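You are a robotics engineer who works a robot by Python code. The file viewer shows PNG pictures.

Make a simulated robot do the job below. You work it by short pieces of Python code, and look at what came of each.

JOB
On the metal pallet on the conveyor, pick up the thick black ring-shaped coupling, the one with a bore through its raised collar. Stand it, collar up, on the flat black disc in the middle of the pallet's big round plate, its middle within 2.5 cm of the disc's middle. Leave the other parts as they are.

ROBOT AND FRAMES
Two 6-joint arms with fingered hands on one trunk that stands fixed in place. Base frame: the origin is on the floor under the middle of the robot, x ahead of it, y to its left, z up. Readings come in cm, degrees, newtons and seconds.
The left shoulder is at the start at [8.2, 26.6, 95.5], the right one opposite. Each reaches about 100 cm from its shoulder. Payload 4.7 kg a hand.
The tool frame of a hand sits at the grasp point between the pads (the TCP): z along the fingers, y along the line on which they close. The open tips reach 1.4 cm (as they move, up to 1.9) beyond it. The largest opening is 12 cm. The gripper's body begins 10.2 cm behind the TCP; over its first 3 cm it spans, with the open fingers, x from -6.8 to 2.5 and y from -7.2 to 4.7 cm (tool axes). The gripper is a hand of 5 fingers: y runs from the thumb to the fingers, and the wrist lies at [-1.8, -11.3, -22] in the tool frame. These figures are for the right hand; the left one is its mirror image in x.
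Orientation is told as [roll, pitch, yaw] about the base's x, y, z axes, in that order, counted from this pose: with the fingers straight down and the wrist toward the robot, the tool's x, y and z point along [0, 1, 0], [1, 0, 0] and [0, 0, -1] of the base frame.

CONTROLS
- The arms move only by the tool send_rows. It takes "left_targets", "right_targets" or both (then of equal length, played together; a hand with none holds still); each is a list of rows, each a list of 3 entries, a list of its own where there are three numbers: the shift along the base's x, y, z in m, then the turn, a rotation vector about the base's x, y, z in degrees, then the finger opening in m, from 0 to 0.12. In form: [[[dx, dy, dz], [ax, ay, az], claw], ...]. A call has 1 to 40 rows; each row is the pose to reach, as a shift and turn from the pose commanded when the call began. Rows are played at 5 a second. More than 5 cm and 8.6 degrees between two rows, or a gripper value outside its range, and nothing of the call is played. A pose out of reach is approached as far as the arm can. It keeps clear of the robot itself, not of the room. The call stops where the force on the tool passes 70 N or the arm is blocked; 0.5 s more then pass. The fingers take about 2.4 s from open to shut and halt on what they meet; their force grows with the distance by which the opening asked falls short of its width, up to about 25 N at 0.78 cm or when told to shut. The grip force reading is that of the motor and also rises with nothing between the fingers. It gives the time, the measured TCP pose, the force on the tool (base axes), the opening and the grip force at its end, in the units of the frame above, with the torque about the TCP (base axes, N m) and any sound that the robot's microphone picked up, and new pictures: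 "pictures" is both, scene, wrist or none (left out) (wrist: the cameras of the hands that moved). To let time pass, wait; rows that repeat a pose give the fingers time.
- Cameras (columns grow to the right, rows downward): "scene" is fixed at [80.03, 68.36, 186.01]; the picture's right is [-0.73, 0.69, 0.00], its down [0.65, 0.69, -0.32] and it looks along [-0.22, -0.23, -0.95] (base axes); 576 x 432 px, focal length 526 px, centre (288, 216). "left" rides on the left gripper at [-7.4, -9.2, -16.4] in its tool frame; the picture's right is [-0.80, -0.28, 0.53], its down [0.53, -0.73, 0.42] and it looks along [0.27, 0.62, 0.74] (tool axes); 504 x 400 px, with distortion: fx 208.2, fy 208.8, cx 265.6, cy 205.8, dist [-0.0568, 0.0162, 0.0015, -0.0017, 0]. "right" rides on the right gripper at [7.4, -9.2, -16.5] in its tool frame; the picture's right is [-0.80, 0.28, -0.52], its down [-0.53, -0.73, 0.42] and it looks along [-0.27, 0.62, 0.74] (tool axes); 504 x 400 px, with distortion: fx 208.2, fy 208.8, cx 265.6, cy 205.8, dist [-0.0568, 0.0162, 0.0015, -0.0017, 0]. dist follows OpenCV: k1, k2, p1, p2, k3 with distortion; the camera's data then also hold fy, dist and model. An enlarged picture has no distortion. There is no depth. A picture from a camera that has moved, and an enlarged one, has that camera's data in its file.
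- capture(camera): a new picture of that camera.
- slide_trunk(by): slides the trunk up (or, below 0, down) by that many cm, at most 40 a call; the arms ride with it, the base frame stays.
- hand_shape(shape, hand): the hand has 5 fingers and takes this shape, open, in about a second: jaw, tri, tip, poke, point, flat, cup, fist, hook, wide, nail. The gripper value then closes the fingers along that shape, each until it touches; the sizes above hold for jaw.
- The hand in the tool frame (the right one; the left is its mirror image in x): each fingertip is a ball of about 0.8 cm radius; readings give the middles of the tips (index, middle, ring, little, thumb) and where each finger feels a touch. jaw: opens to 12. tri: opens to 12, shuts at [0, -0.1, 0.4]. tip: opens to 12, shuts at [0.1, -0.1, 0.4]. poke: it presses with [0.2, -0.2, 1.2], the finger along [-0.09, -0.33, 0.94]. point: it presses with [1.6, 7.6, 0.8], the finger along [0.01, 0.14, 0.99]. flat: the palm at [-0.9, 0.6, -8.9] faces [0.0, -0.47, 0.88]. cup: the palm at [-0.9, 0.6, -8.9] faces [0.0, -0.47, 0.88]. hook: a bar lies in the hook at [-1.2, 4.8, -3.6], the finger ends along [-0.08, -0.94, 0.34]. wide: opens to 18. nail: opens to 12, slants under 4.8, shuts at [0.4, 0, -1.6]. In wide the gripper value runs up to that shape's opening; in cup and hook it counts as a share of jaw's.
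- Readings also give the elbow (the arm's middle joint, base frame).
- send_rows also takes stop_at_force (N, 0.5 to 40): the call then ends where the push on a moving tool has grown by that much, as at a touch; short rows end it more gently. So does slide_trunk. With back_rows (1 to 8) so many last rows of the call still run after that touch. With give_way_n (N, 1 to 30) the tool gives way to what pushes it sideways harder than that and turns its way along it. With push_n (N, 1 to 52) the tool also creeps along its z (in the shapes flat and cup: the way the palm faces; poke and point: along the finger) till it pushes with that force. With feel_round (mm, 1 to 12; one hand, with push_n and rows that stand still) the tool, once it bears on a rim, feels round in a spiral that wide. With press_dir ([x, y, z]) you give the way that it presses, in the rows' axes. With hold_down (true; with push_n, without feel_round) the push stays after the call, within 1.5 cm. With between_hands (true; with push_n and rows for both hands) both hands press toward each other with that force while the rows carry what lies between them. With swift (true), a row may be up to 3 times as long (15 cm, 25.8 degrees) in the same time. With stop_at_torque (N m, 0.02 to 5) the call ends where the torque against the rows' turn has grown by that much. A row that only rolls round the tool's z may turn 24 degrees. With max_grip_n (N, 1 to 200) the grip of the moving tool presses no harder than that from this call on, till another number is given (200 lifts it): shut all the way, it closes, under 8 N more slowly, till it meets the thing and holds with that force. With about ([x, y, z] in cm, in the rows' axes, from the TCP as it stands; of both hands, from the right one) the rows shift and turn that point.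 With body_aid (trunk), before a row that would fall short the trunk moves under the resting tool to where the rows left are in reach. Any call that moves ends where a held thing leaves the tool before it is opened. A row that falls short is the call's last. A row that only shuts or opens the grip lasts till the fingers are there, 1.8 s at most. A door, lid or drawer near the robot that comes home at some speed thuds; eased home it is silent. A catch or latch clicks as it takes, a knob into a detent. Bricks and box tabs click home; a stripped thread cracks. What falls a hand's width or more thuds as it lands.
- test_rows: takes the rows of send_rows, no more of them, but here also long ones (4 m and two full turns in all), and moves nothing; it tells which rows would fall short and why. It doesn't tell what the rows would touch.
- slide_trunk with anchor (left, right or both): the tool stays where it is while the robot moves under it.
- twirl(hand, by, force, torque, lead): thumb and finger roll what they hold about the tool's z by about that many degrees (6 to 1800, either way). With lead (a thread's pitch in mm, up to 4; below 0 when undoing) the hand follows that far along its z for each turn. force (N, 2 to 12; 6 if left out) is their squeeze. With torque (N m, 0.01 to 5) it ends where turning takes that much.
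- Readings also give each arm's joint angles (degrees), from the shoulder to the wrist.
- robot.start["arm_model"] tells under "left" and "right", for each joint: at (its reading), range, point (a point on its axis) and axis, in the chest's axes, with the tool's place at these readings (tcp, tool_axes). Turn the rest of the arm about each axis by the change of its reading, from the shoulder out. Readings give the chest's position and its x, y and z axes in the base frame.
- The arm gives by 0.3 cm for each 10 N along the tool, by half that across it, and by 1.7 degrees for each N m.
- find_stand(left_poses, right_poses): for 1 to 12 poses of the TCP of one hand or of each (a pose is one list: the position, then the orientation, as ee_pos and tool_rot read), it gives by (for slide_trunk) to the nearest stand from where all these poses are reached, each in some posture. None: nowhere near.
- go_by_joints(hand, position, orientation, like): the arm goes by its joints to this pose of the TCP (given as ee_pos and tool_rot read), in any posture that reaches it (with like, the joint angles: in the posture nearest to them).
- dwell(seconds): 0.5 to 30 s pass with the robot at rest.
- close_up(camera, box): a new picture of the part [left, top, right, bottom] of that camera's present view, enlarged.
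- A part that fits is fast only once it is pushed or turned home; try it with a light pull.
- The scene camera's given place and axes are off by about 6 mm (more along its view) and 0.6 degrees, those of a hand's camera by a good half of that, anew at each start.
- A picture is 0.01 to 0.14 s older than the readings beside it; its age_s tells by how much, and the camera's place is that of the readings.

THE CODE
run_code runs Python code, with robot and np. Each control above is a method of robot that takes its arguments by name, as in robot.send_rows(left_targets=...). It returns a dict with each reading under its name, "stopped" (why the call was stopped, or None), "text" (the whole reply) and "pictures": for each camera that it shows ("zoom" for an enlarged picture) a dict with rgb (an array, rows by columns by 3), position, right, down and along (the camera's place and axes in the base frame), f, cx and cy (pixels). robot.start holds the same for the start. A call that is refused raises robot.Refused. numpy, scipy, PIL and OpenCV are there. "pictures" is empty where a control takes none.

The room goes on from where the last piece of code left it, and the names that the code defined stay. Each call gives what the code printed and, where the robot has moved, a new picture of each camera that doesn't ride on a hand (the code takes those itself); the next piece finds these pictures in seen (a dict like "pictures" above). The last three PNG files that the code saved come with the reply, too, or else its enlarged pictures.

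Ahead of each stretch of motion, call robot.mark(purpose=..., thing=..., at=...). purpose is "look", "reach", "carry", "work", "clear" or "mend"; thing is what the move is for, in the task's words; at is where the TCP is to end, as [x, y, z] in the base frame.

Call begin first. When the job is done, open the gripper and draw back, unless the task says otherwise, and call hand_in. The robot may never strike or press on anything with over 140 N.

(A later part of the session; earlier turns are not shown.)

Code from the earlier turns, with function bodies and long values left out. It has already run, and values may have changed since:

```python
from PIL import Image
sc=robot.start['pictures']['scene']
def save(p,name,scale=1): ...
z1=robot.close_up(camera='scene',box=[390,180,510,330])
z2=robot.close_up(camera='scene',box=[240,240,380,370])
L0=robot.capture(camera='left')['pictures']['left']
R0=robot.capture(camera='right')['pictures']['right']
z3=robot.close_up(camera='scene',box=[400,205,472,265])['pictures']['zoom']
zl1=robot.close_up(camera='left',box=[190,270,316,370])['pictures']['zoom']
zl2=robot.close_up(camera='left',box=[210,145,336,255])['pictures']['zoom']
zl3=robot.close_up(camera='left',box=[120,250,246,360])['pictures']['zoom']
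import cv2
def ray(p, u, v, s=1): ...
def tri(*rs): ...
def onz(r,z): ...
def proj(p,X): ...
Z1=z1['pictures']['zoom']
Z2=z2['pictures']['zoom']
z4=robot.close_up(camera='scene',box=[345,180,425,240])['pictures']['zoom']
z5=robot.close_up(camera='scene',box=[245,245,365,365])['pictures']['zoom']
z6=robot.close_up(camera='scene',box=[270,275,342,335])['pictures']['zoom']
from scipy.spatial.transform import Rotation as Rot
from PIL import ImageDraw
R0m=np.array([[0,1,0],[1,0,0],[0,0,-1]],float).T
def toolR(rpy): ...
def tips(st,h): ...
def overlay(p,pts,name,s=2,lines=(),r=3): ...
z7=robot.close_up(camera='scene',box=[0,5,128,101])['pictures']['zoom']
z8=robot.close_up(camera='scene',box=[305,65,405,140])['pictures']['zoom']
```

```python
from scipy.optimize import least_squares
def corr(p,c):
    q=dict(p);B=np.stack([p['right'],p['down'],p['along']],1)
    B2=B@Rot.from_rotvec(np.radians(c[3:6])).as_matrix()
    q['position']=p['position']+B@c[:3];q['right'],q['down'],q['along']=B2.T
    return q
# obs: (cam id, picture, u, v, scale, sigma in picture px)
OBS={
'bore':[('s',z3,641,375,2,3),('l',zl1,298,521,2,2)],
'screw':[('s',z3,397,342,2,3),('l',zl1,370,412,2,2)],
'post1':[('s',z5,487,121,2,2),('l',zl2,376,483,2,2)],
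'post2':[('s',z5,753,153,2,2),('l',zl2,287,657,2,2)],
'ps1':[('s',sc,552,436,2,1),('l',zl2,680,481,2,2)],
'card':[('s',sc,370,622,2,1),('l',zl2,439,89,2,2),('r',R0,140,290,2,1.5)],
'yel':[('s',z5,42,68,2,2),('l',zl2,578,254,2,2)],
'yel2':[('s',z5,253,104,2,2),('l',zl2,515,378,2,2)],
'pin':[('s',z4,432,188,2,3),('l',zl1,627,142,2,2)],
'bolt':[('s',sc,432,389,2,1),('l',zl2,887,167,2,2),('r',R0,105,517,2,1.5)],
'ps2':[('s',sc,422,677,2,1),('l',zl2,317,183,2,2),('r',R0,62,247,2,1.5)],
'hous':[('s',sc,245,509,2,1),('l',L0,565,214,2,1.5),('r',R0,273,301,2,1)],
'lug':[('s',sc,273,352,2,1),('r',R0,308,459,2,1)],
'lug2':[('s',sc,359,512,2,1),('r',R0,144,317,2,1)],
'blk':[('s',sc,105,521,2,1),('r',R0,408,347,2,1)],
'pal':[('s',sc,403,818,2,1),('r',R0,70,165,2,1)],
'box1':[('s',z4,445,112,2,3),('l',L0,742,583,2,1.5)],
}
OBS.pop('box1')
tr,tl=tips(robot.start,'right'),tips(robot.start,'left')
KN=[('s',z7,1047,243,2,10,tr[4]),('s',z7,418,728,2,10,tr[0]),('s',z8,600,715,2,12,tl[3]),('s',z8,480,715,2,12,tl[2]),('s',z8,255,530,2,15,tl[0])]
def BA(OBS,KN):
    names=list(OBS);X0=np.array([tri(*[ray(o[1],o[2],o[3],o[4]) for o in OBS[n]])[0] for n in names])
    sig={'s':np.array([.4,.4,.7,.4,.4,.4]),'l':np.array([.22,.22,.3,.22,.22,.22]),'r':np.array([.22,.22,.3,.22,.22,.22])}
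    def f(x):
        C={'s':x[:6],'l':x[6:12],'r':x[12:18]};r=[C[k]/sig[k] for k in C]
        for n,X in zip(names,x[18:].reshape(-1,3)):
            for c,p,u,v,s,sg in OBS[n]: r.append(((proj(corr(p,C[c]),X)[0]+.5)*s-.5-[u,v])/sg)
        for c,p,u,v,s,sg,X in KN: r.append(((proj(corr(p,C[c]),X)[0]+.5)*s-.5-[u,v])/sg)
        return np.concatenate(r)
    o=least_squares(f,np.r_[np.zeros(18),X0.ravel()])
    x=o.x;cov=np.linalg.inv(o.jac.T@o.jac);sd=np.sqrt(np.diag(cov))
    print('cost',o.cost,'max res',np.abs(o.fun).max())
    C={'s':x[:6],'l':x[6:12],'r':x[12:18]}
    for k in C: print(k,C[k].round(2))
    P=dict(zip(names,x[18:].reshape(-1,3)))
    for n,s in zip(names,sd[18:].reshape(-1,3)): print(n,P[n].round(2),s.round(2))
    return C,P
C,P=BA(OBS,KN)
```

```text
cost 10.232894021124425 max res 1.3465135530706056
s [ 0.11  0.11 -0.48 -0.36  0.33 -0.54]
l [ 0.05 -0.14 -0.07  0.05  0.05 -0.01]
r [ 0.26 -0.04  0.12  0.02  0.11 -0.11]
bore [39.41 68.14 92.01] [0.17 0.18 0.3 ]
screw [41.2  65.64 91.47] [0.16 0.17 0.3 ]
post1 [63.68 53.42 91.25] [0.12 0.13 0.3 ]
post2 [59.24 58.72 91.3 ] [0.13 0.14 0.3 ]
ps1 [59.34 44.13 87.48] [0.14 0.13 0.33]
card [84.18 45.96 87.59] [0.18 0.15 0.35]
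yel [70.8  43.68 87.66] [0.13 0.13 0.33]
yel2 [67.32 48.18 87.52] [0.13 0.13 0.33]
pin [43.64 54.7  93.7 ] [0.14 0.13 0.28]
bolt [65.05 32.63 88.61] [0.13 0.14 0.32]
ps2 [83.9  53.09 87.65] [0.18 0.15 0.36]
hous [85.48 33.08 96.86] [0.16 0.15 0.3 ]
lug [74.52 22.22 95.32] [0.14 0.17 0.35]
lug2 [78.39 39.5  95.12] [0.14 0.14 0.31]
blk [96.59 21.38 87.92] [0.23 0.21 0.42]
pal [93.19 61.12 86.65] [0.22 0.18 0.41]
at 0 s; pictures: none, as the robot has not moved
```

```python
S=lambda p:corr(p,C['s']);Lc=lambda p:corr(p,C['l'])
def circ(c,r,z,n=48):
    a=np.linspace(0,2*np.pi,n);return np.stack([c[0]+r*np.cos(a),c[1]+r*np.sin(a),np.full(n,z)],1)
def fitc(obs,x0,fix=None):
    # obs list of (p,s,pts); x = cx,cy,r,z
    def f(x):
        r=[]
        for p,s,pts in obs:
            for u,v in pts:
                o,d=ray(p,u,v,s);X=o+d*(x[3]-o[2])/d[2];r.append(np.hypot(X[0]-x[0],X[1]-x[1])-x[2])
        if fix:
            for i,val in fix.items(): r.append((x[i]-val)*30)
        return r
    o=least_squares(f,x0);return o.x.round(2),np.abs(o.fun).max().round(2)
print('collar',fitc([(S(z3),2,[(457,370),(640,201),(824,385),(650,552),(500,250),(770,505)]),(Lc(zl1),2,[(305,417),(230,520),(295,628),(368,515)])],[39.4,68.1,2.4,92]))
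print('body top',fitc([(S(z3),2,[(352,370),(620,132),(897,410),(650,657),(420,555),(400,230)]),(Lc(zl1),2,[(423,510),(340,365),(222,530),(330,685)])],[39.4,68.1,3.5,91.4]))
print('body bottom',fitc([(S(z3),2,[(246,470),(290,630),(400,725),(560,765),(262,380)]),(Lc(zl1),2,[(532,510),(515,595),(470,655),(525,420)])],[39.4,68.1,3.7,87]))
print('body bottom fixed',fitc([(S(z3),2,[(246,470),(290,630),(400,725),(560,765),(262,380)]),(Lc(zl1),2,[(532,510),(515,595),(470,655),(525,420)])],[39.4,68.1,3.7,87],{0:39.41,1:68.14}))
print('rotor',fitc([(S(Z1),1,[(245,295),(330,210),(428,305),(345,390)]),(Lc(zl3),2,[(390,330),(340,228),(162,500),(230,622),(340,505)])],[47.7,77,5,103]))
print('disc',fitc([(S(z6),2,[(250,420),(590,97),(921,440),(580,768),(330,210),(845,655)]),(Lc(zl2),2,[(305,500),(290,555),(240,608)])],[66,60,4.4,89.5]))
print('pin1 base',fitc([(S(z4),2,[(172,340),(360,527),(545,350),(230,215)])],[43,54,2.4,87.5],{3:87.5}))
print('pin2 base',fitc([(S(z4),2,[(725,330),(860,462),(995,340),(770,225)])],[43,54,2.4,87.5],{3:87.5}))
for z in (89,90,91,92): print(z,onz(ray(S(z4),915,250,2),z))
for n,(u,v) in dict(a=(282,538),b=(894,547),c=(495,745)).items(): print(n,onz(ray(S(z5),u,v,2),91.27))
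for n,(u,v) in dict(a=(276,520),b=(911,531),c=(497,734)).items(): print(n,[onz(ray(S(z5),u,v,2),z) for z in (92,93,94)])
print('small post',[onz(ray(S(Z1),162,289),z) for z in (88,90,92)],[onz(ray(S(Z1),175,279),z) for z in (90,92,94)])
print('shaft',[onz(ray(S(Z1),370,279),z) for z in (106,108,110,112)])
```

```text
collar (array([39.44, 68.12,  2.38, 92.06]), np.float64(0.04))
body top (array([39.4 , 68.14,  3.59, 91.15]), np.float64(0.12))
body bottom (array([39.51, 68.09,  3.77, 86.23]), np.float64(0.24))
body bottom fixed (array([39.41, 68.14,  3.82, 86.29]), np.float64(0.29))
rotor (array([ 47.83,  76.94,   5.02, 103.51]), np.float64(0.16))
disc (array([67.15, 60.86,  4.25, 90.36]), np.float64(0.09))
pin1 base (array([43.66, 54.75,  2.6 , 87.5 ]), np.float64(0.01))
pin2 base (array([38.35, 59.3 ,  1.9 , 87.5 ]), np.float64(0.04))
89 [37.56 59.16 89.  ]
90 [38.   59.26 90.  ]
91 [38.44 59.35 91.  ]
92 [38.87 59.45 92.  ]
a [74.67 57.68 91.27]
b [63.68 68.22 91.27]
c [74.22 64.94 91.27]
a [array([74.53, 57.34, 92.  ]), array([74.59, 57.46, 93.  ]), array([74.65, 57.58, 94.  ])]
b [array([63.22, 68.23, 92.  ]), array([63.4 , 68.23, 93.  ]), array([63.58, 68.24, 94.  ])]
c [array([74.05, 64.81, 92.  ]), array([74.12, 64.85, 93.  ]), array([74.18, 64.89, 94.  ])]
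small post [array([49.77, 70.23, 88.  ]), array([50.39, 70.2 , 90.  ]), array([51.01, 70.16, 92.  ])] [array([49.29, 70.32, 90.  ]), array([49.93, 70.29, 92.  ]), array([50.57, 70.25, 94.  ])]
shaft [array([ 46.67,  77.23, 106.  ]), array([ 47.5 ,  77.02, 108.  ]), array([ 48.33,  76.8 , 110.  ]), array([ 49.17,  76.59, 112.  ])]
at 0 s; pictures: none, as the robot has not moved
```

```python
CP=np.array([39.42,68.13]);DISC=np.array([67.15,60.86])
OB={'rotor':(47.83,76.94,5.1,103.6),'shaft':(47.83,76.94,1.8,109),'pin1':(43.66,54.75,1.4,93.8),'pin2':(38.35,59.3,1.4,90.9),'small':(50.6,70.2,1.5,94.3),
'p1':(63.68,53.42,1.75,91.3),'p2':(59.24,58.72,1.75,91.3),'a':(74.67,57.68,.5,94.3),'b':(63.68,68.22,.5,94.3),'c':(74.22,64.94,.5,94.3)}
def handbox(w):
    e=(12-w)/2
    g=np.stack(np.meshgrid(np.linspace(-2.8,6.8,11),np.linspace(-7.9+e*.8,8.6-e*.6,15),np.linspace(-15.4,1.9,12)),-1).reshape(-1,3)
    cam=np.array([-7.4,-9.2,-16.4])+3*np.vstack([np.eye(3),-np.eye(3)])
    return np.vstack([g,cam])
def clear(pos,yaw,w,names=None):
    X=pos+handbox(w)@toolR([0,0,yaw]).T;out={}
    for n,(x,y,r,t) in OB.items():
        if names and n not in names: continue
        dr=np.hypot(X[:,0]-x,X[:,1]-y)-r;dz=X[:,2]-t
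        out[n]=np.where((dr>0)&(dz>0),np.hypot(dr,dz),np.maximum(dr,dz)).min().round(1)
    return out
def mkrows(p0,y0,poses):
    return [[list(map(float,(np.array(p)-p0)/100)),[0,0,float(y-y0)],float(w/100)] for p,y,w in poses]
def bez(Pts,t):
    Pts=np.array(Pts,float)
    while len(Pts)>1: Pts=Pts[:-1]*(1-t)+Pts[1:]*t
    return Pts[0]
sm=lambda t:(lambda t:t*t*(3-2*t))(np.clip(t,0,1))
YAW=105
Rg=toolR([0,0,YAW]);G=np.r_[CP-0.5*Rg[:2,0],90.0];print('grasp',G)
p0=np.array(robot.start['left_ee_pos'])
PRE=G+[0,0,8.5]
N=22;path=[]
for i in range(1,N+1):
    t=i/N;s=sm(t)
    path.append((bez([p0,[38.5,54,113.5],[G[0]-1,G[1]-1,110],PRE],s),YAW*sm(t/0.9),12-1.6*sm(t)))
for p,y,w in path: print(p.round(1),round(y),clear(p,y,w,['rotor','shaft','pin1']))
print(clear(G,YAW,10.4))
rows=mkrows(p0,0,path)
full=rows+mkrows(p0,0,[(G,YAW,10.4),(G+[1,-4,9],YAW,8),([55,60,100],75,8),(np.r_[DISC,99],55,8),(np.r_[DISC,93.5],55,8),(np.r_[DISC,110],55,10)])
print(robot.test_rows(left_targets=full)['text'])
```

```text
grasp [39.90296291 68.25940952 90.        ]
[ 39.9  43.9 113.7] 1 {'rotor': np.float64(22.5), 'shaft': np.float64(24.5), 'pin1': np.float64(18.2)}
[ 39.8  44.5 113.7] 3 {'rotor': np.float64(21.7), 'shaft': np.float64(23.6), 'pin1': np.float64(18.1)}
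[ 39.7  45.3 113.7] 7 {'rotor': np.float64(20.5), 'shaft': np.float64(22.3), 'pin1': np.float64(18.0)}
[ 39.6  46.5 113.6] 11 {'rotor': np.float64(18.9), 'shaft': np.float64(20.5), 'pin1': np.float64(17.9)}
[ 39.5  47.9 113.5] 17 {'rotor': np.float64(17.0), 'shaft': np.float64(18.5), 'pin1': np.float64(17.8)}
[ 39.3  49.6 113.3] 23 {'rotor': np.float64(15.1), 'shaft': np.float64(16.4), 'pin1': np.float64(17.6)}
[ 39.2  51.4 112.9] 30 {'rotor': np.float64(13.3), 'shaft': np.float64(14.4), 'pin1': np.float64(17.2)}
[ 39.1  53.4 112.5] 38 {'rotor': np.float64(11.6), 'shaft': np.float64(12.7), 'pin1': np.float64(16.8)}
[ 39.   55.4 111.9] 45 {'rotor': np.float64(10.4), 'shaft': np.float64(11.5), 'pin1': np.float64(16.2)}
[ 39.   57.5 111.2] 53 {'rotor': np.float64(9.3), 'shaft': np.float64(10.7), 'pin1': np.float64(15.6)}
[ 39.   59.5 110.3] 61 {'rotor': np.float64(7.8), 'shaft': np.float64(9.4), 'pin1': np.float64(14.8)}
[ 39.   61.3 109.3] 69 {'rotor': np.float64(5.7), 'shaft': np.float64(7.6), 'pin1': np.float64(13.8)}
[ 39.1  63.  108.1] 76 {'rotor': np.float64(3.7), 'shaft': np.float64(5.9), 'pin1': np.float64(12.6)}
[ 39.2  64.5 106.8] 83 {'rotor': np.float64(2.1), 'shaft': np.float64(4.9), 'pin1': np.float64(11.3)}
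[ 39.3  65.6 105.4] 89 {'rotor': np.float64(1.3), 'shaft': np.float64(4.6), 'pin1': np.float64(10.0)}
[ 39.4  66.6 104. ] 95 {'rotor': np.float64(1.5), 'shaft': np.float64(4.8), 'pin1': np.float64(9.0)}
[ 39.5  67.3 102.6] 99 {'rotor': np.float64(1.8), 'shaft': np.float64(5.1), 'pin1': np.float64(8.1)}
[ 39.7  67.7 101.3] 103 {'rotor': np.float64(2.1), 'shaft': np.float64(5.4), 'pin1': np.float64(7.4)}
[ 39.8  68.  100.2] 104 {'rotor': np.float64(2.2), 'shaft': np.float64(5.5), 'pin1': np.float64(6.8)}
[39.8 68.2 99.3] 105 {'rotor': np.float64(2.1), 'shaft': np.float64(5.4), 'pin1': np.float64(6.4)}
[39.9 68.2 98.7] 105 {'rotor': np.float64(2.0), 'shaft': np.float64(5.3), 'pin1': np.float64(6.1)}
[39.9 68.3 98.5] 105 {'rotor': np.float64(2.0), 'shaft': np.float64(5.3), 'pin1': np.float64(6.1)}
{'rotor': np.float64(2.0), 'shaft': np.float64(5.3), 'pin1': np.float64(5.4), 'pin2': np.float64(-0.4), 'small': np.float64(6.5), 'p1': np.float64(18.9), 'p2': np.float64(13.4), 'a': np.float64(25.3), 'b': np.float64(17.3), 'c': np.float64(24.7)}
left hand would fall short: row 23, 25, 26, 27, 28 (row 23: joint 5 at its end (1 is at the shoulder); short by 1.9 cm and 0.0 degrees; the last pose is in reach with the trunk moved by -15.0 cm; with body_aid the robot looks for a place from which the rows are in reach)
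left fingertips at the last pose, as now bent (base frame): [[71.4, 65.9, 109.7], [69.8, 67.0, 109.6], [68.2, 68.2, 110.1], [66.6, 69.1, 112.3], [63.0, 55.0, 109.8]]
at 0 s; pictures: scene
```

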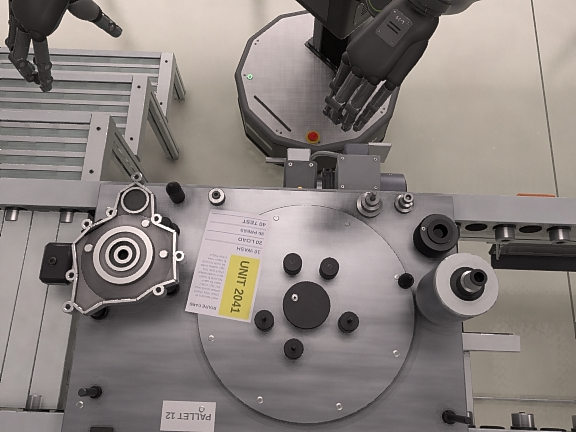

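```python
AM=robot.start['arm_model']['left'];CH=np.array(robot.start['chest position']);CA=np.array(robot.start['chest axes']).T
at=np.array(AM['at']);rng=np.array(AM['range']);PT=np.array(AM['point']);AX=np.array(AM['axis'])
IDX=[0,1,3,4,5,6]
def fk(q,dz=0,allp=False):
    R=np.eye(3);t=np.zeros(3);pts=[]
    for i,k in enumerate(IDX):
        pts.append(R@PT[k]+t)
        Ri=Rot.from_rotvec(AX[k]/np.linalg.norm(AX[k])*np.radians(q[i]-at[k])).as_matrix()
        t=R@(PT[k]-Ri@PT[k])+t;R=R@Ri
    W=lambda p:CH+[0,0,dz]+CA@p
    p=W(R@np.array(AM['tcp'])+t);Rt=CA@R@np.array(AM['tool_axes']).T
    return (p,Rt,[W(x) for x in pts]) if allp else (p,Rt)
q0=at[IDX];print(fk(q0))
def ik(p,R,q,dz=0):
    def f(q):
        pp,RR=fk(q,dz);return np.r_[pp-p,20*Rot.from_matrix(RR@R.T).as_rotvec()]
    o=least_squares(f,q,xtol=1e-6,ftol=1e-6);return o.x,np.linalg.norm(o.fun)
def follow(poses,q,dz=0):
    out=[]
    for p,R in poses:
        q,e=ik(p,R,q,dz);out.append((q,e))
    return out
np.set_printoptions(suppress=True,linewidth=160)
seq=[(p,toolR([0,0,y])) for p,y,w in path[::2]]+[(G,Rg),(G+[1,-4,9],Rg),([55,60,100],toolR([0,0,75])),(np.r_[DISC,99],toolR([0,0,55])),(np.r_[DISC,93.5],toolR([0,0,55]))]
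for dz in (0,-15,15,30):
    print('dz',dz)
    for (p,R),(q,e) in zip(seq,follow(seq,q0,dz)): print(np.round(p),q.round(0),round(e,2),fk(q,dz,True)[2][2].round(0))
```

```text
(array([ 39.60112 ,  43.36775 , 113.906927]), array([[-8.88000000e-05,  1.00001728e+00,  2.20000000e-03],
       [ 1.00000875e+00,  1.35000000e-05,  1.00000000e-03],
       [ 1.00032000e-03,  2.20000000e-03, -1.00002603e+00]]))
dz 0
[ 40.  44. 114.] [ 33. 136. 110. 129. -72.  26.] 0.0 [ -0.  57. 125.]
[ 40.  45. 114.] [ 34. 135. 111. 125. -75.  32.] 0.0 [ -0.  57. 124.]
[ 39.  48. 113.] [ 36. 133. 111. 118. -80.  42.] 0.0 [  0.  58. 123.]
[ 39.  51. 113.] [ 36. 130. 111. 111. -88.  53.] 0.0 [  1.  59. 122.]
[ 39.  55. 112.] [ 36. 128. 110. 103. -96.  65.] 0.0 [  2.  61. 121.]
[ 39.  59. 110.] [  33.  125.  108.   97. -103.   76.] 0.0 [  4.  62. 120.]
[ 39.  63. 108.] [  28.  124.  107.   92. -108.   87.] 0.0 [  5.  62. 119.]
[ 39.  66. 105.] [  21.  124.  105.   91. -109.   98.] 0.0 [  7.  62. 119.]
[ 40.  67. 103.] [  14.  125.  103.   91. -109.  107.] 0.0 [  8.  62. 120.]
[ 40.  68. 100.] [   9.  125.  103.   92. -107.  112.] 0.0 [  9.  62. 120.]
[40. 68. 99.] [   9.  123.  104.   91. -108.  114.] 0.0 [  9.  62. 119.]
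[40. 68. 90.] [   9.  110.  111.   81. -113.  121.] 0.26 [ 10.  67. 110.]
[41. 64. 99.] [  2. 133. 107. 100. -98. 118.] 0.0 [ 10.  58. 124.]
[ 55  60 100] [-18. 154.  95. 114. -62.  89.] 0.0 [ 19.  46. 131.]
[67. 61. 99.] [-36. 161.  73. 136. -46.  55.] 0.0 [ 29.  43. 128.]
[67. 61. 94.] [-39. 161.  78. 131. -40.  61.] 0.0 [ 30.  43. 127.]
dz -15
[ 40.  44. 114.] [ 18. 155.  80. 153. -80.   2.] 0.0 [  1.  45. 118.]
[ 40.  45. 114.] [ 19. 155.  80. 149. -81.   7.] 0.0 [  1.  45. 118.]
[ 39.  48. 113.] [ 20. 154.  80. 142. -82.  16.] 0.0 [  0.  46. 118.]
[ 39.  51. 113.] [ 19. 153.  80. 134. -85.  28.] 0.0 [  1.  46. 118.]
[ 39.  55. 112.] [ 18. 151.  80. 125. -88.  40.] 0.0 [  2.  47. 117.]
[ 39.  59. 110.] [ 15. 150.  80. 117. -93.  53.] 0.0 [  3.  48. 117.]
[ 39.  63. 108.] [ 12. 148.  79. 111. -97.  65.] 0.0 [  5.  49. 116.]
[ 39.  66. 105.] [   8.  146.   79.  108. -100.   76.] 0.0 [  7.  50. 116.]
[ 40.  67. 103.] [   4.  145.   80.  106. -103.   86.] 0.0 [  9.  51. 115.]
[ 40.  68. 100.] [   2.  143.   81.  105. -103.   92.] 0.0 [  9.  52. 114.]
[40. 68. 99.] [   3.  142.   83.  104. -103.   95.] 0.0 [  9.  53. 114.]
[40. 68. 90.] [   7.  132.   97.   97. -104.  107.] 0.0 [  9.  58. 109.]
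[41. 64. 99.] [   1.  147.   86.  110. -101.   98.] 0.0 [ 10.  50. 116.]
[ 55  60 100] [-15. 159.  73. 126. -76.  68.] 0.0 [ 19.  42. 118.]
[67. 61. 99.] [-37. 164.  46. 149. -68.  37.] 0.0 [ 30.  41. 113.]
[67. 61. 94.] [-34. 163.  59. 144. -59.  44.] 0.0 [ 28.  42. 114.]
dz 15
[ 40.  44. 114.] [ 40. 110. 131. 104. -86.  50.] 2.14 [ 10.  66. 127.]
[ 40.  45. 114.] [ 40. 110. 131. 102. -89.  55.] 2.38 [ 10.  66. 127.]
[ 39.  48. 113.] [ 39. 110. 131.  98. -94.  63.] 2.73 [ 10.  66. 127.]
[ 39.  51. 113.] [  37.  110.  130.   94. -101.   73.] 3.07 [ 10.  66. 127.]
[ 39.  55. 112.] [  32.  110.  128.   89. -107.   83.] 3.26 [ 10.  66. 126.]
[ 39.  59. 110.] [  26.  110.  124.   84. -111.   93.] 3.15 [ 10.  66. 126.]
[ 39.  63. 108.] [  19.  110.  121.   81. -112.  103.] 2.67 [ 10.  66. 126.]
[ 39.  66. 105.] [  12.  110.  117.   80. -112.  112.] 1.87 [ 10.  67. 125.]
[ 40.  67. 103.] [   6.  110.  115.   80. -110.  120.] 0.97 [ 10.  67. 125.]
[ 40.  68. 100.] [   2.  110.  115.   80. -107.  126.] 0.32 [ 10.  67. 125.]
[40. 68. 99.] [  -1.  110.  115.   79. -105.  127.] 0.13 [ 10.  67. 125.]
[40. 68. 90.] [-30. 128. 116.  82. -72. 139.] 0.0 [ 17.  61. 133.]
[41. 64. 99.] [-15. 130. 117.  91. -84. 134.] 0.0 [ 14.  60. 136.]
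[ 55  60 100] [-32. 154. 106. 100. -47. 110.] 0.0 [ 25.  47. 143.]
[67. 61. 99.] [-47. 162.  84. 123. -29.  74.] 0.0 [ 33.  43. 139.]
[67. 61. 94.] [-52. 164.  86. 117. -23.  83.] 0.0 [ 36.  43. 136.]
dz 30
[ 40.  44. 114.] [ 13. 110. 145.  79. -69.  65.] 3.04 [ 10.  67. 140.]
[ 40.  45. 114.] [ 12. 110. 146.  77. -73.  71.] 3.25 [ 10.  67. 140.]
[ 39.  48. 113.] [ 11. 110. 145.  75. -79.  80.] 3.52 [ 10.  67. 140.]
[ 39.  51. 113.] [  8. 110. 144.  72. -85.  90.] 3.67 [ 10.  67. 140.]
[ 39.  55. 112.] [  4. 110. 140.  69. -90. 100.] 3.53 [ 10.  67. 140.]
[ 39.  59. 110.] [ -2. 110. 135.  68. -93. 110.] 2.96 [ 10.  67. 140.]
[ 39.  63. 108.] [ -8. 110. 130.  68. -92. 119.] 1.88 [ 10.  67. 139.]
[ 39.  66. 105.] [-13. 110. 125.  69. -90. 127.] 0.41 [ 10.  67. 139.]
[ 40.  67. 103.] [-33. 128. 119.  76. -68. 141.] 0.0 [ 17.  61. 148.]
[ 40.  68. 100.] [-43. 136. 115.  81. -59. 147.] 0.0 [ 22.  58. 149.]
[40. 68. 99.] [-47. 139. 114.  81. -55. 149.] 0.0 [ 24.  57. 149.]
[40. 68. 90.] [-67. 151. 110.  76. -37. 164.] 0.0 [ 34.  53. 144.]
[41. 64. 99.] [-48. 146. 117.  84. -51. 154.] 0.0 [ 27.  54. 150.]
[ 55  60 100] [-53. 162. 107.  81. -31. 138.] 0.0 [ 35.  44. 151.]
[67. 61. 99.] [-64. 168.  85. 103. -15. 103.] 0.0 [ 40.  42. 145.]
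[67. 61. 94.] [-71. 171.  82.  91. -12. 118.] 0.0 [ 42.  41. 141.]
at 0 s; pictures: none, as the robot has not moved
```

```python
lo,hi=rng[IDX,0],rng[IDX,1]
# faster FK
def rod(a,th):
    K=np.array([[0,-a[2],a[1]],[a[2],0,-a[0]],[-a[1],a[0],0]]);return np.eye(3)+np.sin(th)*K+(1-np.cos(th))*K@K
AXn=[AX[k]/np.linalg.norm(AX[k]) for k in IDX];PTn=[PT[k] for k in IDX];TA=np.array(AM['tool_axes']).T;TC=np.array(AM['tcp'])
def fkJ(q,dz=0):
    R=np.eye(3);t=np.zeros(3);ps=[];as_=[]
    for i in range(6):
        ps.append(R@PTn[i]+t);as_.append(R@AXn[i])
        Ri=rod(AXn[i],np.radians(q[i]-q0[i]));t=R@(PTn[i]-Ri@PTn[i])+t;R=R@Ri
    p=R@TC+t;ps=np.array(ps);as_=np.array(as_)
    J=np.vstack([CA@np.cross(as_,p-ps).T,20*CA@as_.T])*np.pi/180
    return CH+[0,0,dz]+CA@p,CA@R@TA,J,CH+[0,0,dz]+ps@CA.T
def ik(p,R,q,dz=0,lim=False,it=40):
    q=np.array(q,float)
    for _ in range(it):
        pp,RR,J,_p=fkJ(q,dz);e=np.r_[p-pp,20*Rot.from_matrix(R@RR.T).as_rotvec()]
        if np.linalg.norm(e)<0.01:break
        d=np.linalg.solve(J.T@J+1e-4*np.eye(6),J.T@e);m=np.abs(d).max()
        q+=d*min(1,20/m)
        if lim:q=np.clip(q,lo,hi)
    return q,np.linalg.norm(e)
rs=np.random.default_rng(0)
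def allik(p,R,dz,n=25):
    sol=[]
    for _ in range(n):
        q,e=ik(p,R,rs.uniform(lo,hi),dz,True)
        if e<0.05 and not any(np.abs(q-s).max()<3 for s in sol): sol.append(q)
    return sol
marg=lambda q:np.minimum(q-lo,hi-q).min()
for name,pp,yaws in (('grasp',G,(-45,90,105,120,135)),('place',np.r_[DISC,93.7],(-30,0,25,55,80,105,135,160))):
    for dz in (-15,0,15,30):
        for y in yaws:
            print(name,dz,y,[(q.round().astype(int).tolist(),int(marg(q))) for q in allik(pp,toolR([0,0,y]),dz,15)])
```

```text
grasp -15 -45 []
grasp -15 90 [([21, 121, 101, -93, 110, -85], 4), ([21, 121, 101, 87, -110, 95], 4)]
grasp -15 105 [([7, 132, 97, 97, -104, 107], 10), ([6, 132, 97, -83, 104, -73], 10)]
grasp -15 120 [([-3, 138, 91, 105, -104, 117], 8), ([-3, 138, 91, -75, 104, -63], 8)]
grasp -15 135 [([-11, 142, 84, -67, 107, -55], 5)]
grasp 0 -45 []
grasp 0 90 []
grasp 0 105 []
grasp 0 120 [([-10, 128, 106, -82, 96, -47], 18), ([-10, 128, 106, 98, -96, 133], 18)]
grasp 0 135 [([-19, 135, 99, 109, -94, 141], 11)]
grasp 15 -45 []
grasp 15 90 []
grasp 15 105 [([-30, 128, 116, 82, -72, 139], 18), ([2, 92, 117, 63, -115, 126], 0), ([2, 92, 117, -117, 115, -54], 0)]
grasp 15 120 [([-38, 137, 110, 96, -68, 146], 9)]
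grasp 15 135 [([-43, 142, 103, -70, 68, -31], 4), ([-43, 142, 103, 110, -68, 149], 4)]
grasp 30 -45 [([-23, 89, 88, 130, -51, -75], 33), ([-23, 89, 88, -50, 51, 105], 42)]
grasp 30 90 [([-7, 72, 117, 37, -106, 108], 9), ([-66, 147, 114, -125, 39, -13], 0), ([-65, 147, 114, 55, -39, 167], 0)]
grasp 30 105 []
grasp 30 120 []
grasp 30 135 []
place -15 -30 [([87, 64, 42, -122, 115, 142], 0), ([87, 64, 42, 58, -115, -38], 0)]
place -15 0 [([79, 65, 62, 50, -113, -6], 1)]
place -15 25 []
place -15 55 []
place -15 80 []
place -15 105 []
place -15 135 []
place -15 160 []
place 0 -30 [([59, 67, 64, 76, -103, -29], 12)]
place 0 0 [([53, 68, 79, 63, -100, 4], 15)]
place 0 25 [([54, 65, 86, 46, -108, 27], 6)]
place 0 55 []
place 0 80 []
place 0 105 []
place 0 135 []
place 0 160 []
place 15 -30 [([40, 65, 72, 79, -89, -30], 26), ([40, 65, 72, -101, 89, 150], 22)]
place 15 0 [([35, 66, 86, 62, -85, 6], 29)]
place 15 25 [([36, 62, 92, 44, -95, 32], 19), ([36, 62, 92, -136, 95, -148], 19)]
place 15 55 [([42, 54, 93, 22, -113, 52], 2), ([42, 54, 93, -158, 113, -128], 2)]
place 15 80 []
place 15 105 []
place 15 135 []
place 15 160 []
place 30 -30 [([30, 57, 70, 75, -78, -38], 37)]
place 30 0 [([24, 57, 84, 55, -73, 2], 41)]
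place 30 25 [([25, 53, 90, 36, -82, 30], 32), ([25, 53, 90, -144, 82, -150], 19)]
place 30 55 [([30, 46, 90, 15, -99, 54], 15)]
place 30 80 [([36, 41, 84, 1, -111, 69], 3)]
place 30 105 []
place 30 135 []
place 30 160 []
at 0 s; pictures: none, as the robot has not moved
```

```python
def Rt(yaw,tx=0,ty=0): return toolR([0,0,yaw])@Rot.from_euler('xy',[tx,ty],degrees=True).as_matrix()
qB=np.array([-7,72,117,37,-106,108.])
for dz in (25,30,35,40,45):
  for yaw in (90,100,110):
    for tx,ty in ((0,0),(-10,0),(10,0),(0,10),(0,-10)):
        out=[]
        for z in (90,100):
            q,e=ik(np.r_[G[:2],z],Rt(yaw,tx,ty),qB,dz);out.append((q.round().astype(int).tolist(),round(e,1),int(marg(q))))
        print(dz,yaw,tx,ty,*out)
print(robot.find_stand(left_poses=[[*G,0,0,100],[*G[:2],100,0,0,100],[*DISC,94,0,0,45]]))
```

```text
5], np.float64(0.0), 7)
25 100 -10 0 ([2, 67, 120, 26, -127, 109], np.float64(0.0), -11) ([6, 83, 123, 46, -128, 117], np.float64(0.0), -12)
25 100 10 0 ([-8, 86, 113, 61, -99, 120], np.float64(0.0), 16) ([-16, 112, 113, 82, -82, 124], np.float64(2.3), 30)
25 100 0 10 ([6, 70, 111, 41, -126, 105], np.float64(0.0), -11) ([10, 83, 113, 57, -128, 109], np.float64(0.0), -13)
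25 100 0 -10 ([-11, 84, 123, 45, -101, 131], np.float64(0.0), 14) ([-12, 104, 124, 64, -92, 138], np.float64(3.3), 19)
25 110 0 0 ([2, 73, 114, 45, -123, 123], np.float64(0.0), -7) ([5, 88, 116, 62, -121, 128], np.float64(0.0), -6)
25 110 -10 0 ([6, 64, 116, 23, -134, 112], np.float64(0.0), -19) ([12, 76, 119, 42, -138, 118], np.float64(0.0), -23)
25 110 10 0 ([-4, 83, 112, 61, -106, 127], np.float64(0.0), 8) ([-11, 107, 112, 82, -91, 131], np.float64(0.0), 24)
25 110 0 10 ([9, 68, 108, 41, -132, 111], np.float64(0.0), -16) ([14, 79, 109, 56, -136, 115], np.float64(0.0), -20)
25 110 0 -10 ([-5, 78, 121, 44, -113, 134], np.float64(0.0), 2) ([-10, 104, 122, 67, -98, 145], np.float64(0.0), 16)
30 90 0 0 ([-7, 72, 117, 37, -106, 108], np.float64(0.0), 9) ([-9, 94, 121, 57, -98, 119], np.float64(0.0), 16)
30 90 -10 0 ([-5, 64, 121, 18, -115, 102], np.float64(0.0), 0) ([-3, 82, 125, 39, -116, 113], np.float64(0.0), -1)
30 90 10 0 ([-10, 80, 113, 52, -94, 110], np.float64(0.0), 20) ([-18, 105, 115, 71, -80, 117], np.float64(0.5), 29)
30 90 0 10 ([1, 66, 112, 33, -118, 96], np.float64(0.0), -2) ([3, 81, 116, 50, -119, 103], np.float64(0.0), -4)
30 90 0 -10 ([-16, 78, 121, 36, -93, 121], np.float64(0.0), 22) ([-27, 112, 125, 57, -72, 139], np.float64(3.6), 19)
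30 100 0 0 ([-3, 69, 115, 36, -114, 113], np.float64(0.0), 0) ([-2, 86, 119, 55, -112, 122], np.float64(0.0), 2)
30 100 -10 0 ([0, 60, 117, 16, -124, 104], np.float64(0.0), -8) ([4, 75, 122, 36, -128, 113], np.float64(0.0), -12)
30 100 10 0 ([-7, 77, 111, 52, -102, 117], np.float64(0.0), 13) ([-11, 99, 114, 71, -91, 123], np.float64(0.0), 24)
30 100 0 10 ([4, 64, 109, 32, -124, 101], np.float64(0.0), -9) ([8, 77, 113, 49, -127, 108], np.float64(0.0), -12)
30 100 0 -10 ([-10, 73, 120, 35, -104, 125], np.float64(0.0), 11) ([-16, 100, 124, 57, -91, 139], np.float64(0.0), 20)
30 110 0 0 ([1, 66, 112, 36, -121, 119], np.float64(0.0), -6) ([4, 81, 116, 54, -122, 126], np.float64(0.0), -7)
30 110 -10 0 ([4, 57, 113, 15, -131, 108], np.float64(0.0), -15) ([9, 70, 118, 33, -137, 115], np.float64(0.0), -21)
30 110 10 0 ([-4, 74, 110, 52, -108, 124], np.float64(0.0), 7) ([-5, 92, 112, 70, -103, 130], np.float64(0.0), 12)
30 110 0 10 ([7, 62, 105, 33, -129, 108], np.float64(0.0), -14) ([11, 74, 109, 49, -134, 114], np.float64(0.0), -18)
30 110 0 -10 ([-5, 69, 118, 34, -113, 129], np.float64(0.0), 1) ([-5, 88, 122, 55, -109, 139], np.float64(0.0), 5)
35 90 0 0 ([-7, 64, 114, 28, -105, 103], np.float64(0.0), 10) ([-7, 82, 120, 46, -104, 114], np.float64(0.0), 10)
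35 90 -10 0 ([-6, 56, 117, 10, -111, 97], np.float64(0.0), 3) ([-4, 72, 124, 28, -117, 107], np.float64(0.0), -2)
35 90 10 0 ([-9, 71, 110, 43, -96, 105], np.float64(0.0), 19) ([-12, 91, 114, 61, -89, 114], np.float64(0.0), 25)
35 90 0 10 ([0, 59, 109, 24, -115, 92], np.float64(0.0), 0) ([2, 73, 115, 41, -119, 100], np.float64(0.0), -4)
35 90 0 -10 ([-14, 68, 118, 27, -93, 115], np.float64(0.0), 21) ([-19, 92, 124, 46, -86, 130], np.float64(0.0), 20)
35 100 0 0 ([-4, 62, 112, 27, -112, 109], np.float64(0.0), 2) ([-2, 77, 117, 45, -114, 118], np.float64(0.0), 0)
35 100 -10 0 ([-2, 53, 113, 8, -119, 101], np.float64(0.0), -4) ([2, 67, 120, 26, -127, 109], np.float64(0.0), -11)
35 100 10 0 ([-6, 69, 108, 43, -102, 113], np.float64(0.0), 13) ([-8, 86, 113, 61, -99, 120], np.float64(0.0), 16)
35 100 0 10 ([3, 58, 106, 25, -121, 98], np.float64(0.0), -5) ([6, 70, 111, 41, -126, 105], np.float64(0.0), -11)
35 100 0 -10 ([-10, 64, 117, 26, -103, 119], np.float64(0.0), 12) ([-11, 84, 123, 45, -101, 131], np.float64(0.0), 14)
35 110 0 0 ([0, 59, 109, 27, -119, 115], np.float64(0.0), -3) ([2, 73, 114, 45, -123, 123], np.float64(0.0), -7)
35 110 -10 0 ([2, 52, 109, 7, -126, 105], np.float64(0.0), -10) ([6, 64, 116, 23, -134, 112], np.float64(0.0), -19)
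35 110 10 0 ([-4, 67, 107, 44, -108, 120], np.float64(0.0), 7) ([-4, 83, 112, 61, -106, 127], np.float64(0.0), 8)
35 110 0 10 ([5, 57, 102, 26, -126, 105], np.float64(0.0), -10) ([9, 68, 108, 41, -132, 111], np.float64(0.0), -16)
35 110 0 -10 ([-6, 61, 115, 25, -111, 124], np.float64(0.0), 3) ([-5, 78, 121, 44, -113, 134], np.float64(0.0), 2)
40 90 0 0 ([-7, 57, 110, 20, -102, 99], np.float64(0.0), 13) ([-7, 72, 117, 37, -106, 108], np.float64(0.0), 9)
40 90 -10 0 ([-7, 50, 112, 2, -106, 94], np.float64(0.0), 8) ([-5, 64, 121, 18, -115, 102], np.float64(0.0), 0)
40 90 10 0 ([-8, 63, 106, 36, -95, 101], np.float64(0.0), 20) ([-10, 80, 113, 52, -94, 110], np.float64(0.0), 20)
40 90 0 10 ([-1, 53, 105, 17, -111, 89], np.float64(0.0), 3) ([1, 66, 112, 33, -118, 96], np.float64(0.0), -2)
40 90 0 -10 ([-14, 59, 113, 19, -91, 109], np.float64(0.0), 23) ([-16, 78, 121, 36, -93, 121], np.float64(0.0), 22)
40 100 0 0 ([-4, 55, 107, 19, -109, 105], np.float64(0.0), 6) ([-3, 69, 115, 36, -114, 113], np.float64(0.0), 0)
40 100 -10 0 ([-3, 48, 109, 1, -114, 99], np.float64(0.0), 1) ([0, 60, 117, 16, -124, 104], np.float64(0.0), -8)
40 100 10 0 ([-6, 61, 105, 35, -100, 108], np.float64(0.0), 14) ([-7, 77, 111, 52, -102, 117], np.float64(0.0), 13)
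40 100 0 10 ([2, 52, 102, 18, -117, 95], np.float64(0.0), -1) ([4, 64, 109, 32, -124, 101], np.float64(0.0), -9)
40 100 0 -10 ([-10, 57, 112, 18, -100, 114], np.float64(0.0), 14) ([-10, 73, 120, 35, -104, 125], np.float64(0.0), 11)
40 110 0 0 ([-1, 53, 105, 20, -115, 111], np.float64(0.0), 0) ([1, 66, 112, 36, -121, 119], np.float64(0.0), -6)
40 110 -10 0 ([1, 46, 105, 1, -120, 104], np.float64(0.0), -5) ([4, 57, 113, 15, -131, 108], np.float64(0.0), -15)
40 110 10 0 ([-4, 60, 103, 36, -106, 116], np.float64(0.0), 9) ([-4, 74, 110, 52, -108, 124], np.float64(0.0), 7)
40 110 0 10 ([4, 52, 98, 19, -121, 102], np.float64(0.0), -6) ([7, 62, 105, 33, -129, 108], np.float64(0.0), -14)
40 110 0 -10 ([-6, 54, 110, 17, -108, 120], np.float64(0.0), 7) ([-5, 69, 118, 34, -113, 129], np.float64(0.0), 1)
45 90 0 0 ([-7, 50, 105, 13, -97, 96], np.float64(0.0), 17) ([-7, 64, 114, 28, -105, 103], np.float64(0.0), 10)
45 90 -10 0 ([-7, 44, 106, -3, -100, 92], np.float64(0.0), 14) ([-6, 56, 117, 10, -111, 97], np.float64(0.0), 3)
45 90 10 0 ([-8, 56, 101, 29, -92, 97], np.float64(0.0), 23) ([-9, 71, 110, 43, -96, 105], np.float64(0.0), 19)
45 90 0 10 ([-2, 48, 100, 11, -106, 86], np.float64(0.0), 9) ([0, 59, 109, 24, -115, 92], np.float64(0.0), 0)
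45 90 0 -10 ([-13, 52, 108, 13, -87, 105], np.float64(0.0), 27) ([-14, 68, 118, 27, -93, 115], np.float64(0.0), 21)
45 100 0 0 ([-4, 49, 102, 13, -104, 102], np.float64(0.0), 11) ([-4, 62, 112, 27, -112, 109], np.float64(0.0), 2)
45 100 -10 0 ([-3, 42, 103, -4, -107, 97], np.float64(0.0), 7) ([-2, 53, 113, 8, -119, 101], np.float64(0.0), -4)
45 100 10 0 ([-6, 55, 100, 29, -97, 105], np.float64(0.0), 17) ([-6, 69, 108, 43, -102, 113], np.float64(0.0), 13)
45 100 0 10 ([1, 47, 96, 12, -111, 93], np.float64(0.0), 3) ([3, 58, 106, 25, -121, 98], np.float64(0.0), -5)
45 100 0 -10 ([-10, 50, 107, 11, -95, 111], np.float64(0.0), 19) ([-10, 64, 117, 26, -103, 119], np.float64(0.0), 12)
45 110 0 0 ([-1, 48, 99, 13, -110, 109], np.float64(0.0), 5) ([0, 59, 109, 27, -119, 115], np.float64(0.0), -3)
45 110 -10 0 ([0, 41, 99, -4, -114, 103], np.float64(0.0), 1) ([2, 52, 109, 7, -126, 105], np.float64(0.0), -10)
45 110 10 0 ([-4, 54, 98, 29, -102, 112], np.float64(0.0), 12) ([-4, 67, 107, 44, -108, 120], np.float64(0.0), 7)
45 110 0 10 ([4, 47, 93, 13, -116, 100], np.float64(0.0), 0) ([5, 57, 102, 26, -126, 105], np.float64(0.0), -10)
45 110 0 -10 ([-7, 48, 105, 11, -103, 117], np.float64(0.0), 12) ([-6, 61, 115, 25, -111, 124], np.float64(0.0), 3)
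{'stopped': None, 'text': 'by: 30.0', 'by': 30.0, 'pictures': {}}
at 0 s; pictures: scene
```

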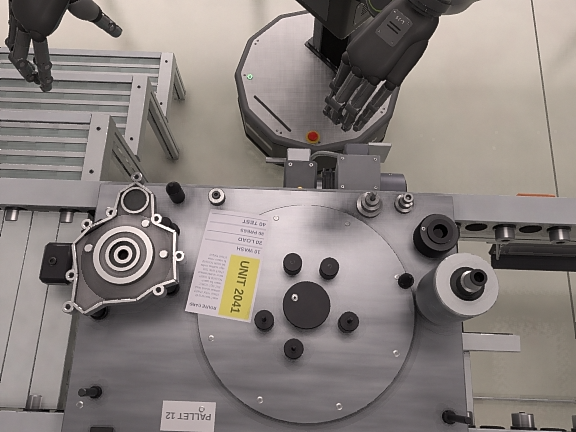

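```python
def clearR(pos,R,w,names=None):
    X=pos+handbox(w)@R.T;out={}
    for n,(x,y,r,t) in OB.items():
        if names and n not in names: continue
        dr=np.hypot(X[:,0]-x,X[:,1]-y)-r;dz=X[:,2]-t
        out[n]=float(np.where((dr>0)&(dz>0),np.hypot(dr,dz),np.maximum(dr,dz)).min().round(1))
    return out
DZ=36;YAW=96;TY=-7
Rg=Rt(YAW,0,TY);print(Rot.from_matrix(Rg@R0m.T).as_euler('xyz',degrees=True))
G=np.r_[CP-0.5*toolR([0,0,YAW])[:2,0],90.0]
PRE=G+[-1.0,-0.8,11]
qp,e=ik(PRE,Rg,qB,DZ);print('pre',PRE,qp.round(),e)
for t in np.linspace(0,1,21):
    q=q0+(qp-q0)*t;p,R,J,ps=fkJ(q,DZ)
    print(round(t,2),p.round(1),Rot.from_matrix(R@R0m.T).as_euler('xyz',degrees=True).round(),'elbow',ps[2].round(),clearR(p,R,12,['rotor','shaft','pin1']))
q=qp
for p,y in [(G+[0,0,5],YAW),(G,YAW),(G+[0,-1,5],YAW),(G+[1,-5,9],YAW-5),([48,59.5,100],80),([58,59.5,100],62),(np.r_[DISC,99],50),(np.r_[DISC,93.7],50),(np.r_[DISC,105],50),([60,52,112],45)]:
    R=Rt(y,0,TY);q,e=ik(np.array(p),R,q,DZ);print(np.round(p,1),y,q.round(),round(e,2),int(marg(q)),clearR(np.array(p),R,9,['rotor','shaft','pin1','small']))
```

```text
[-7.  0. 96.]
pre [ 38.91726095  67.38226423 101.        ] [ -13.   86.  124.   47. -100.  128.] 0.00019640285391004704
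0.0 [ 39.6  43.4 149.9] [ 0. -0.  0.] elbow [ -1.  56. 161.] {'rotor': 49.4, 'shaft': 46.3, 'pin1': 54.3}
0.05 [ 40.7  45.  147.4] [-1.  2.  5.] elbow [  1.  58. 160.] {'rotor': 45.8, 'shaft': 42.7, 'pin1': 51.5}
0.1 [ 41.6  46.6 144.9] [-1.  5.  9.] elbow [  3.  59. 159.] {'rotor': 42.3, 'shaft': 39.1, 'pin1': 48.6}
0.15 [ 42.5  48.1 142.4] [-1.  7. 14.] elbow [  4.  60. 158.] {'rotor': 38.9, 'shaft': 35.6, 'pin1': 45.8}
0.2 [ 43.2  49.6 139.8] [-1.  8. 19.] elbow [  5.  61. 157.] {'rotor': 35.5, 'shaft': 32.1, 'pin1': 43.1}
0.25 [ 43.9  51.1 137.2] [-0. 10. 24.] elbow [  6.  62. 155.] {'rotor': 32.3, 'shaft': 28.8, 'pin1': 40.4}
0.3 [ 44.4  52.5 134.5] [ 0. 11. 28.] elbow [  7.  63. 154.] {'rotor': 29.1, 'shaft': 25.5, 'pin1': 37.8}
0.35 [ 44.8  53.9 131.9] [ 1. 12. 33.] elbow [  8.  64. 152.] {'rotor': 26.0, 'shaft': 22.4, 'pin1': 35.3}
0.4 [ 45.1  55.2 129.2] [ 2. 12. 38.] elbow [  9.  65. 151.] {'rotor': 23.1, 'shaft': 19.3, 'pin1': 32.8}
0.45 [ 45.2  56.5 126.6] [ 2. 12. 43.] elbow [ 10.  66. 149.] {'rotor': 20.2, 'shaft': 16.4, 'pin1': 30.4}
0.5 [ 45.3  57.7 124. ] [ 2. 12. 48.] elbow [ 10.  66. 147.] {'rotor': 17.5, 'shaft': 13.7, 'pin1': 28.0}
0.55 [ 45.2  58.9 121.4] [ 3. 11. 53.] elbow [ 10.  67. 145.] {'rotor': 14.9, 'shaft': 11.1, 'pin1': 25.6}
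0.6 [ 45.   60.  118.8] [ 3. 10. 58.] elbow [ 11.  68. 143.] {'rotor': 12.3, 'shaft': 8.9, 'pin1': 23.3}
0.65 [ 44.7  61.1 116.3] [ 3.  9. 63.] elbow [ 11.  68. 141.] {'rotor': 9.8, 'shaft': 6.9, 'pin1': 20.9}
0.7 [ 44.3  62.2 113.8] [ 2.  8. 67.] elbow [ 10.  69. 139.] {'rotor': 7.4, 'shaft': 5.3, 'pin1': 18.6}
0.75 [ 43.7  63.2 111.4] [ 1.  7. 72.] elbow [ 10.  69. 137.] {'rotor': 5.0, 'shaft': 4.2, 'pin1': 16.3}
0.8 [ 43.   64.1 109.1] [ 0.  5. 77.] elbow [ 10.  69. 135.] {'rotor': 2.8, 'shaft': 3.2, 'pin1': 14.1}
0.85 [ 42.2  65.  106.9] [-1.  4. 82.] elbow [  9.  69. 133.] {'rotor': 0.9, 'shaft': 2.2, 'pin1': 11.8}
0.9 [ 41.2  65.8 104.8] [-3.  3. 86.] elbow [  8.  69. 131.] {'rotor': -0.9, 'shaft': 2.4, 'pin1': 9.7}
0.95 [ 40.1  66.6 102.9] [-5.  1. 91.] elbow [  7.  69. 130.] {'rotor': 0.1, 'shaft': 3.4, 'pin1': 8.0}
1.0 [ 38.9  67.4 101. ] [-7. -0. 96.] elbow [  6.  69. 128.] {'rotor': 1.8, 'shaft': 5.1, 'pin1': 6.8}
[39.9 68.2 95. ] 96 [ -10.   72.  119.   34. -103.  118.] 0.0 11 {'rotor': 0.7, 'shaft': 4.0, 'pin1': 5.7, 'small': 6.3}
[39.9 68.2 90. ] 96 [ -10.   63.  115.   25. -102.  113.] 0.0 12 {'rotor': 0.7, 'shaft': 4.0, 'pin1': 5.7, 'small': 6.3}
[39.9 67.2 95. ] 96 [  -9.   70.  120.   33. -105.  118.] 0.0 9 {'rotor': 0.9, 'shaft': 4.2, 'pin1': 4.7, 'small': 6.4}
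[40.9 63.2 99. ] 91 [  -5.   72.  127.   37. -111.  118.] 0.01 4 {'rotor': 2.1, 'shaft': 5.4, 'pin1': 3.5, 'small': 6.2}
[ 48.   59.5 100. ] 80 [   7.   61.  124.   28. -116.   99.] 0.0 0 {'rotor': 4.3, 'shaft': 7.6, 'pin1': 3.7, 'small': 4.2}
[ 58.   59.5 100. ] 62 [  16.   55.  110.   25. -103.   75.] 0.0 12 {'rotor': 5.2, 'shaft': 7.8, 'pin1': 5.6, 'small': 4.6}
[67.2 60.9 99. ] 50 [ 25.  50.  93.  24. -90.  56.] 0.0 25 {'rotor': 12.5, 'shaft': 15.2, 'pin1': 13.9, 'small': 10.8}
[67.2 60.9 93.7] 50 [ 22.  46.  90.  21. -84.  55.] 0.0 30 {'rotor': 11.9, 'shaft': 14.7, 'pin1': 13.5, 'small': 10.2}
[ 67.2  60.9 105. ] 50 [ 29.  54.  95.  28. -95.  57.] 0.0 19 {'rotor': 13.3, 'shaft': 15.9, 'pin1': 16.1, 'small': 13.3}
[ 60  52 112] 45 [  29.   59.  117.   38. -111.   67.] 0.0 4 {'rotor': 15.7, 'shaft': 17.9, 'pin1': 16.7, 'small': 18.9}
at 0 s; pictures: none, as the robot has not moved
```

```python
def box(x,y,z,n=(6,6,8)): return np.stack(np.meshgrid(np.linspace(*x,n[0]),np.linspace(*y,n[1]),np.linspace(*z,n[2])),-1).reshape(-1,3)
def handbox(w):
    e=(12-w)/2
    cam=np.array([-7.4,-9.2,-16.4])+3*np.vstack([np.eye(3),-np.eye(3)])
    return np.vstack([box((-2.1,4.3),(6-e,8.6-.6*e),(-9,-2)),box((-1.6,4.2),(6-e,7.8-e),(-2,1.9)),box((4.2,6.3),(5.8-e,7.8-.8*e),(-9,-.5)),box((-2.8,6.8),(-7.9,5.2),(-15.4,-7),(8,10,6)),box((-1.3,1.1),(-7.9+.8*e,-6+e),(-7,1.9)),cam])
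def eul(R): return Rot.from_matrix(R@R0m.T).as_euler('xyz',degrees=True)
DZ=38;YAW=99;TY=-8
Rg=Rt(YAW,0,TY)
G=np.r_[CP-0.5*toolR([0,0,YAW])[:2,0],90.0]
PRE=np.array([37.6,64.8,103.]);Rp=Rt(94,0,TY)
qp,e=ik(PRE,Rp,qB,DZ);print('pre',PRE,qp.round(),e,eul(Rp))
for t in np.linspace(0.6,1,9):
    q=q0+(qp-q0)*t;p,R,J,ps=fkJ(q,DZ)
    print(round(t,2),p.round(1),eul(R).round(),'elbow',ps[2].round(),clearR(p,R,12,['rotor','shaft','pin1']))
def show(path,q):
    for p,R,w in path:
        q,e=ik(np.array(p),R,q,DZ);c=clearR(np.array(p),R,w);k=sorted(c,key=c.get)[:3]
        print(np.round(p,1),eul(R).round(),round(w,1),q.round(),round(e,2),int(marg(q)),{n:c[n] for n in k})
    return q
N=10;app=[(bez([PRE,[39.3,67.8,100.5],G+[0,0,8],G],sm(i/N)),Rt(94+(YAW-94)*sm(i/N*1.6),0,TY),12-1.8*sm(i/N*1.6)) for i in range(1,N+1)]
q=show(app,qp)
print(proj(dict(L0,position=PRE+Rp@[-7.4,-9.2,-16.4],right=Rp@[-.8,-.28,.53],down=Rp@[.53,-.73,.42],along=Rp@[.27,.62,.74]),[[*CP,92],[*DISC,90]])*2)
```

```text
pre [ 37.6  64.8 103. ] [-15.  87. 130.  46. -99. 133.] 0.0009974570413432391 [-8.  0. 94.]
0.6 [ 43.8  58.8 119.8] [ 4. 10. 58.] elbow [ 11.  67. 146.] {'rotor': 14.2, 'shaft': 11.5, 'pin1': 24.2}
0.65 [ 43.4  59.7 117.3] [ 4.  9. 62.] elbow [ 10.  68. 144.] {'rotor': 11.8, 'shaft': 9.7, 'pin1': 22.3}
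0.7 [ 42.9  60.6 114.9] [ 3.  8. 67.] elbow [ 10.  68. 142.] {'rotor': 9.5, 'shaft': 8.3, 'pin1': 20.0}
0.75 [ 42.3  61.4 112.6] [ 2.  6. 71.] elbow [ 10.  69. 140.] {'rotor': 7.3, 'shaft': 7.2, 'pin1': 17.6}
0.8 [ 41.6  62.2 110.4] [ 1.  5. 76.] elbow [  9.  69. 138.] {'rotor': 5.3, 'shaft': 5.9, 'pin1': 15.3}
0.85 [ 40.8  62.9 108.4] [-1.  4. 80.] elbow [  9.  69. 136.] {'rotor': 3.7, 'shaft': 5.1, 'pin1': 13.2}
0.9 [ 39.8  63.6 106.4] [-3.  2. 85.] elbow [  8.  69. 134.] {'rotor': 3.1, 'shaft': 5.4, 'pin1': 11.3}
0.95 [ 38.8  64.2 104.6] [-5.  1. 89.] elbow [  7.  69. 132.] {'rotor': 3.7, 'shaft': 6.4, 'pin1': 9.5}
1.0 [ 37.6  64.8 103. ] [-8. -0. 94.] elbow [  6.  69. 131.] {'rotor': 4.8, 'shaft': 7.9, 'pin1': 8.1}
[ 37.7  65.  102.8] [-8.  0. 94.] 11.9 [ -15.   86.  129.   46. -100.  132.] 0.01 14 {'rotor': 4.6, 'shaft': 7.7, 'pin1': 8.0}
[ 38.1  65.7 102.2] [-8.  0. 95.] 11.6 [ -14.   84.  128.   45. -101.  131.] 0.0 14 {'rotor': 4.1, 'shaft': 7.3, 'pin1': 7.5}
[ 38.6  66.4 101.3] [-8. -0. 96.] 11.2 [ -13.   81.  126.   43. -102.  128.] 0.0 12 {'rotor': 3.6, 'shaft': 6.9, 'pin1': 6.9}
[ 39.   67.1 100.1] [-8.  0. 98.] 10.7 [ -11.   78.  123.   40. -104.  126.] 0.0 11 {'rotor': 3.1, 'pin1': 6.3, 'shaft': 6.4}
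[39.4 67.6 98.6] [-8.  0. 98.] 10.4 [ -10.   74.  121.   37. -105.  124.] 0.0 10 {'rotor': 2.8, 'pin2': 5.6, 'pin1': 5.7}
[39.7 68.  96.6] [-8.  0. 99.] 10.2 [  -9.   70.  119.   33. -105.  121.] 0.0 9 {'rotor': 2.5, 'pin2': 3.8, 'pin1': 5.2}
[39.8 68.1 94.5] [-8.  0. 99.] 10.2 [  -9.   67.  117.   29. -105.  118.] 0.0 10 {'pin2': 1.8, 'rotor': 2.4, 'pin1': 5.2}
[39.9 68.2 92.3] [-8.  0. 99.] 10.2 [  -9.   63.  116.   25. -104.  116.] 0.0 11 {'pin2': 1.1, 'rotor': 2.3, 'pin1': 5.3}
[39.9 68.2 90.7] [-8.  0. 99.] 10.2 [  -9.   60.  114.   23. -103.  114.] 0.0 12 {'pin2': 0.9, 'rotor': 2.3, 'pin1': 5.3}
[39.9 68.2 90. ] [-8.  0. 99.] 10.2 [  -9.   59.  114.   22. -102.  114.] 0.01 12 {'pin2': 0.8, 'rotor': 2.3, 'pin1': 5.3}
[[ 608.97075979  497.60586573]
 [1133.14854607  435.63727724]]
at 0 s; pictures: none, as the robot has not moved
```

```python
robot.mark(purpose='reach',thing='black ring-shaped coupling',at=[float(x) for x in G.round(1)])
r=robot.slide_trunk(by=38);print(r['text'])
```

```text
clock: 5.1
left_ee_pos: [39.89, 43.71, 151.68]
left_tool_rot: [-0.1, 0.1, 0.0]
left_wrist_force: [-0.5, -0.1, 0.2]
left_ft_torque: [-0.03, 0.0, 0.01]
left_gripper_width: 11.98
left_grip_force: 0.0
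left_shape: jaw
left_fingertips: [[-0.73, 6.82, 0.37], [1.32, 6.85, 0.51], [3.25, 6.97, 0.07], [5.13, 6.79, -2.27], [0.03, -6.91, 0.27]]
left_joint angles: [33.5, 136.5, 0.0, 111.0, 129.7, -71.3, 25.5]
left_elbow: [-0.67, 56.51, 162.83]
right_ee_pos: [70.01, 11.25, 154.84]
right_tool_rot: [-0.1, 0.1, -0.1]
right_wrist_force: [0.2, -0.1, -0.2]
right_ft_torque: [0.0, 0.03, 0.0]
right_gripper_width: 11.96
right_grip_force: 0.0
right_shape: jaw
right_fingertips: [[0.69, 6.85, 0.4], [-1.29, 6.84, 0.54], [-3.32, 6.91, -0.01], [-5.15, 6.67, -2.21], [-0.02, -6.88, 0.3]]
right_joint angles: [116.3, -0.7, 0.0, 41.4, 10.3, -115.4, 32.8]
right_elbow: [44.03, -6.8, 152.48]
trunk travel left (down, up): [-80.8, 13.2]
chest position: [0.54, 0.3, 133.21]
chest axes: [[1.0, 0.0, -0.0031], [0.0, 1.0, -0.0026], [0.0031, 0.0026, 1.0]]
at 5 s; pictures: scene
```

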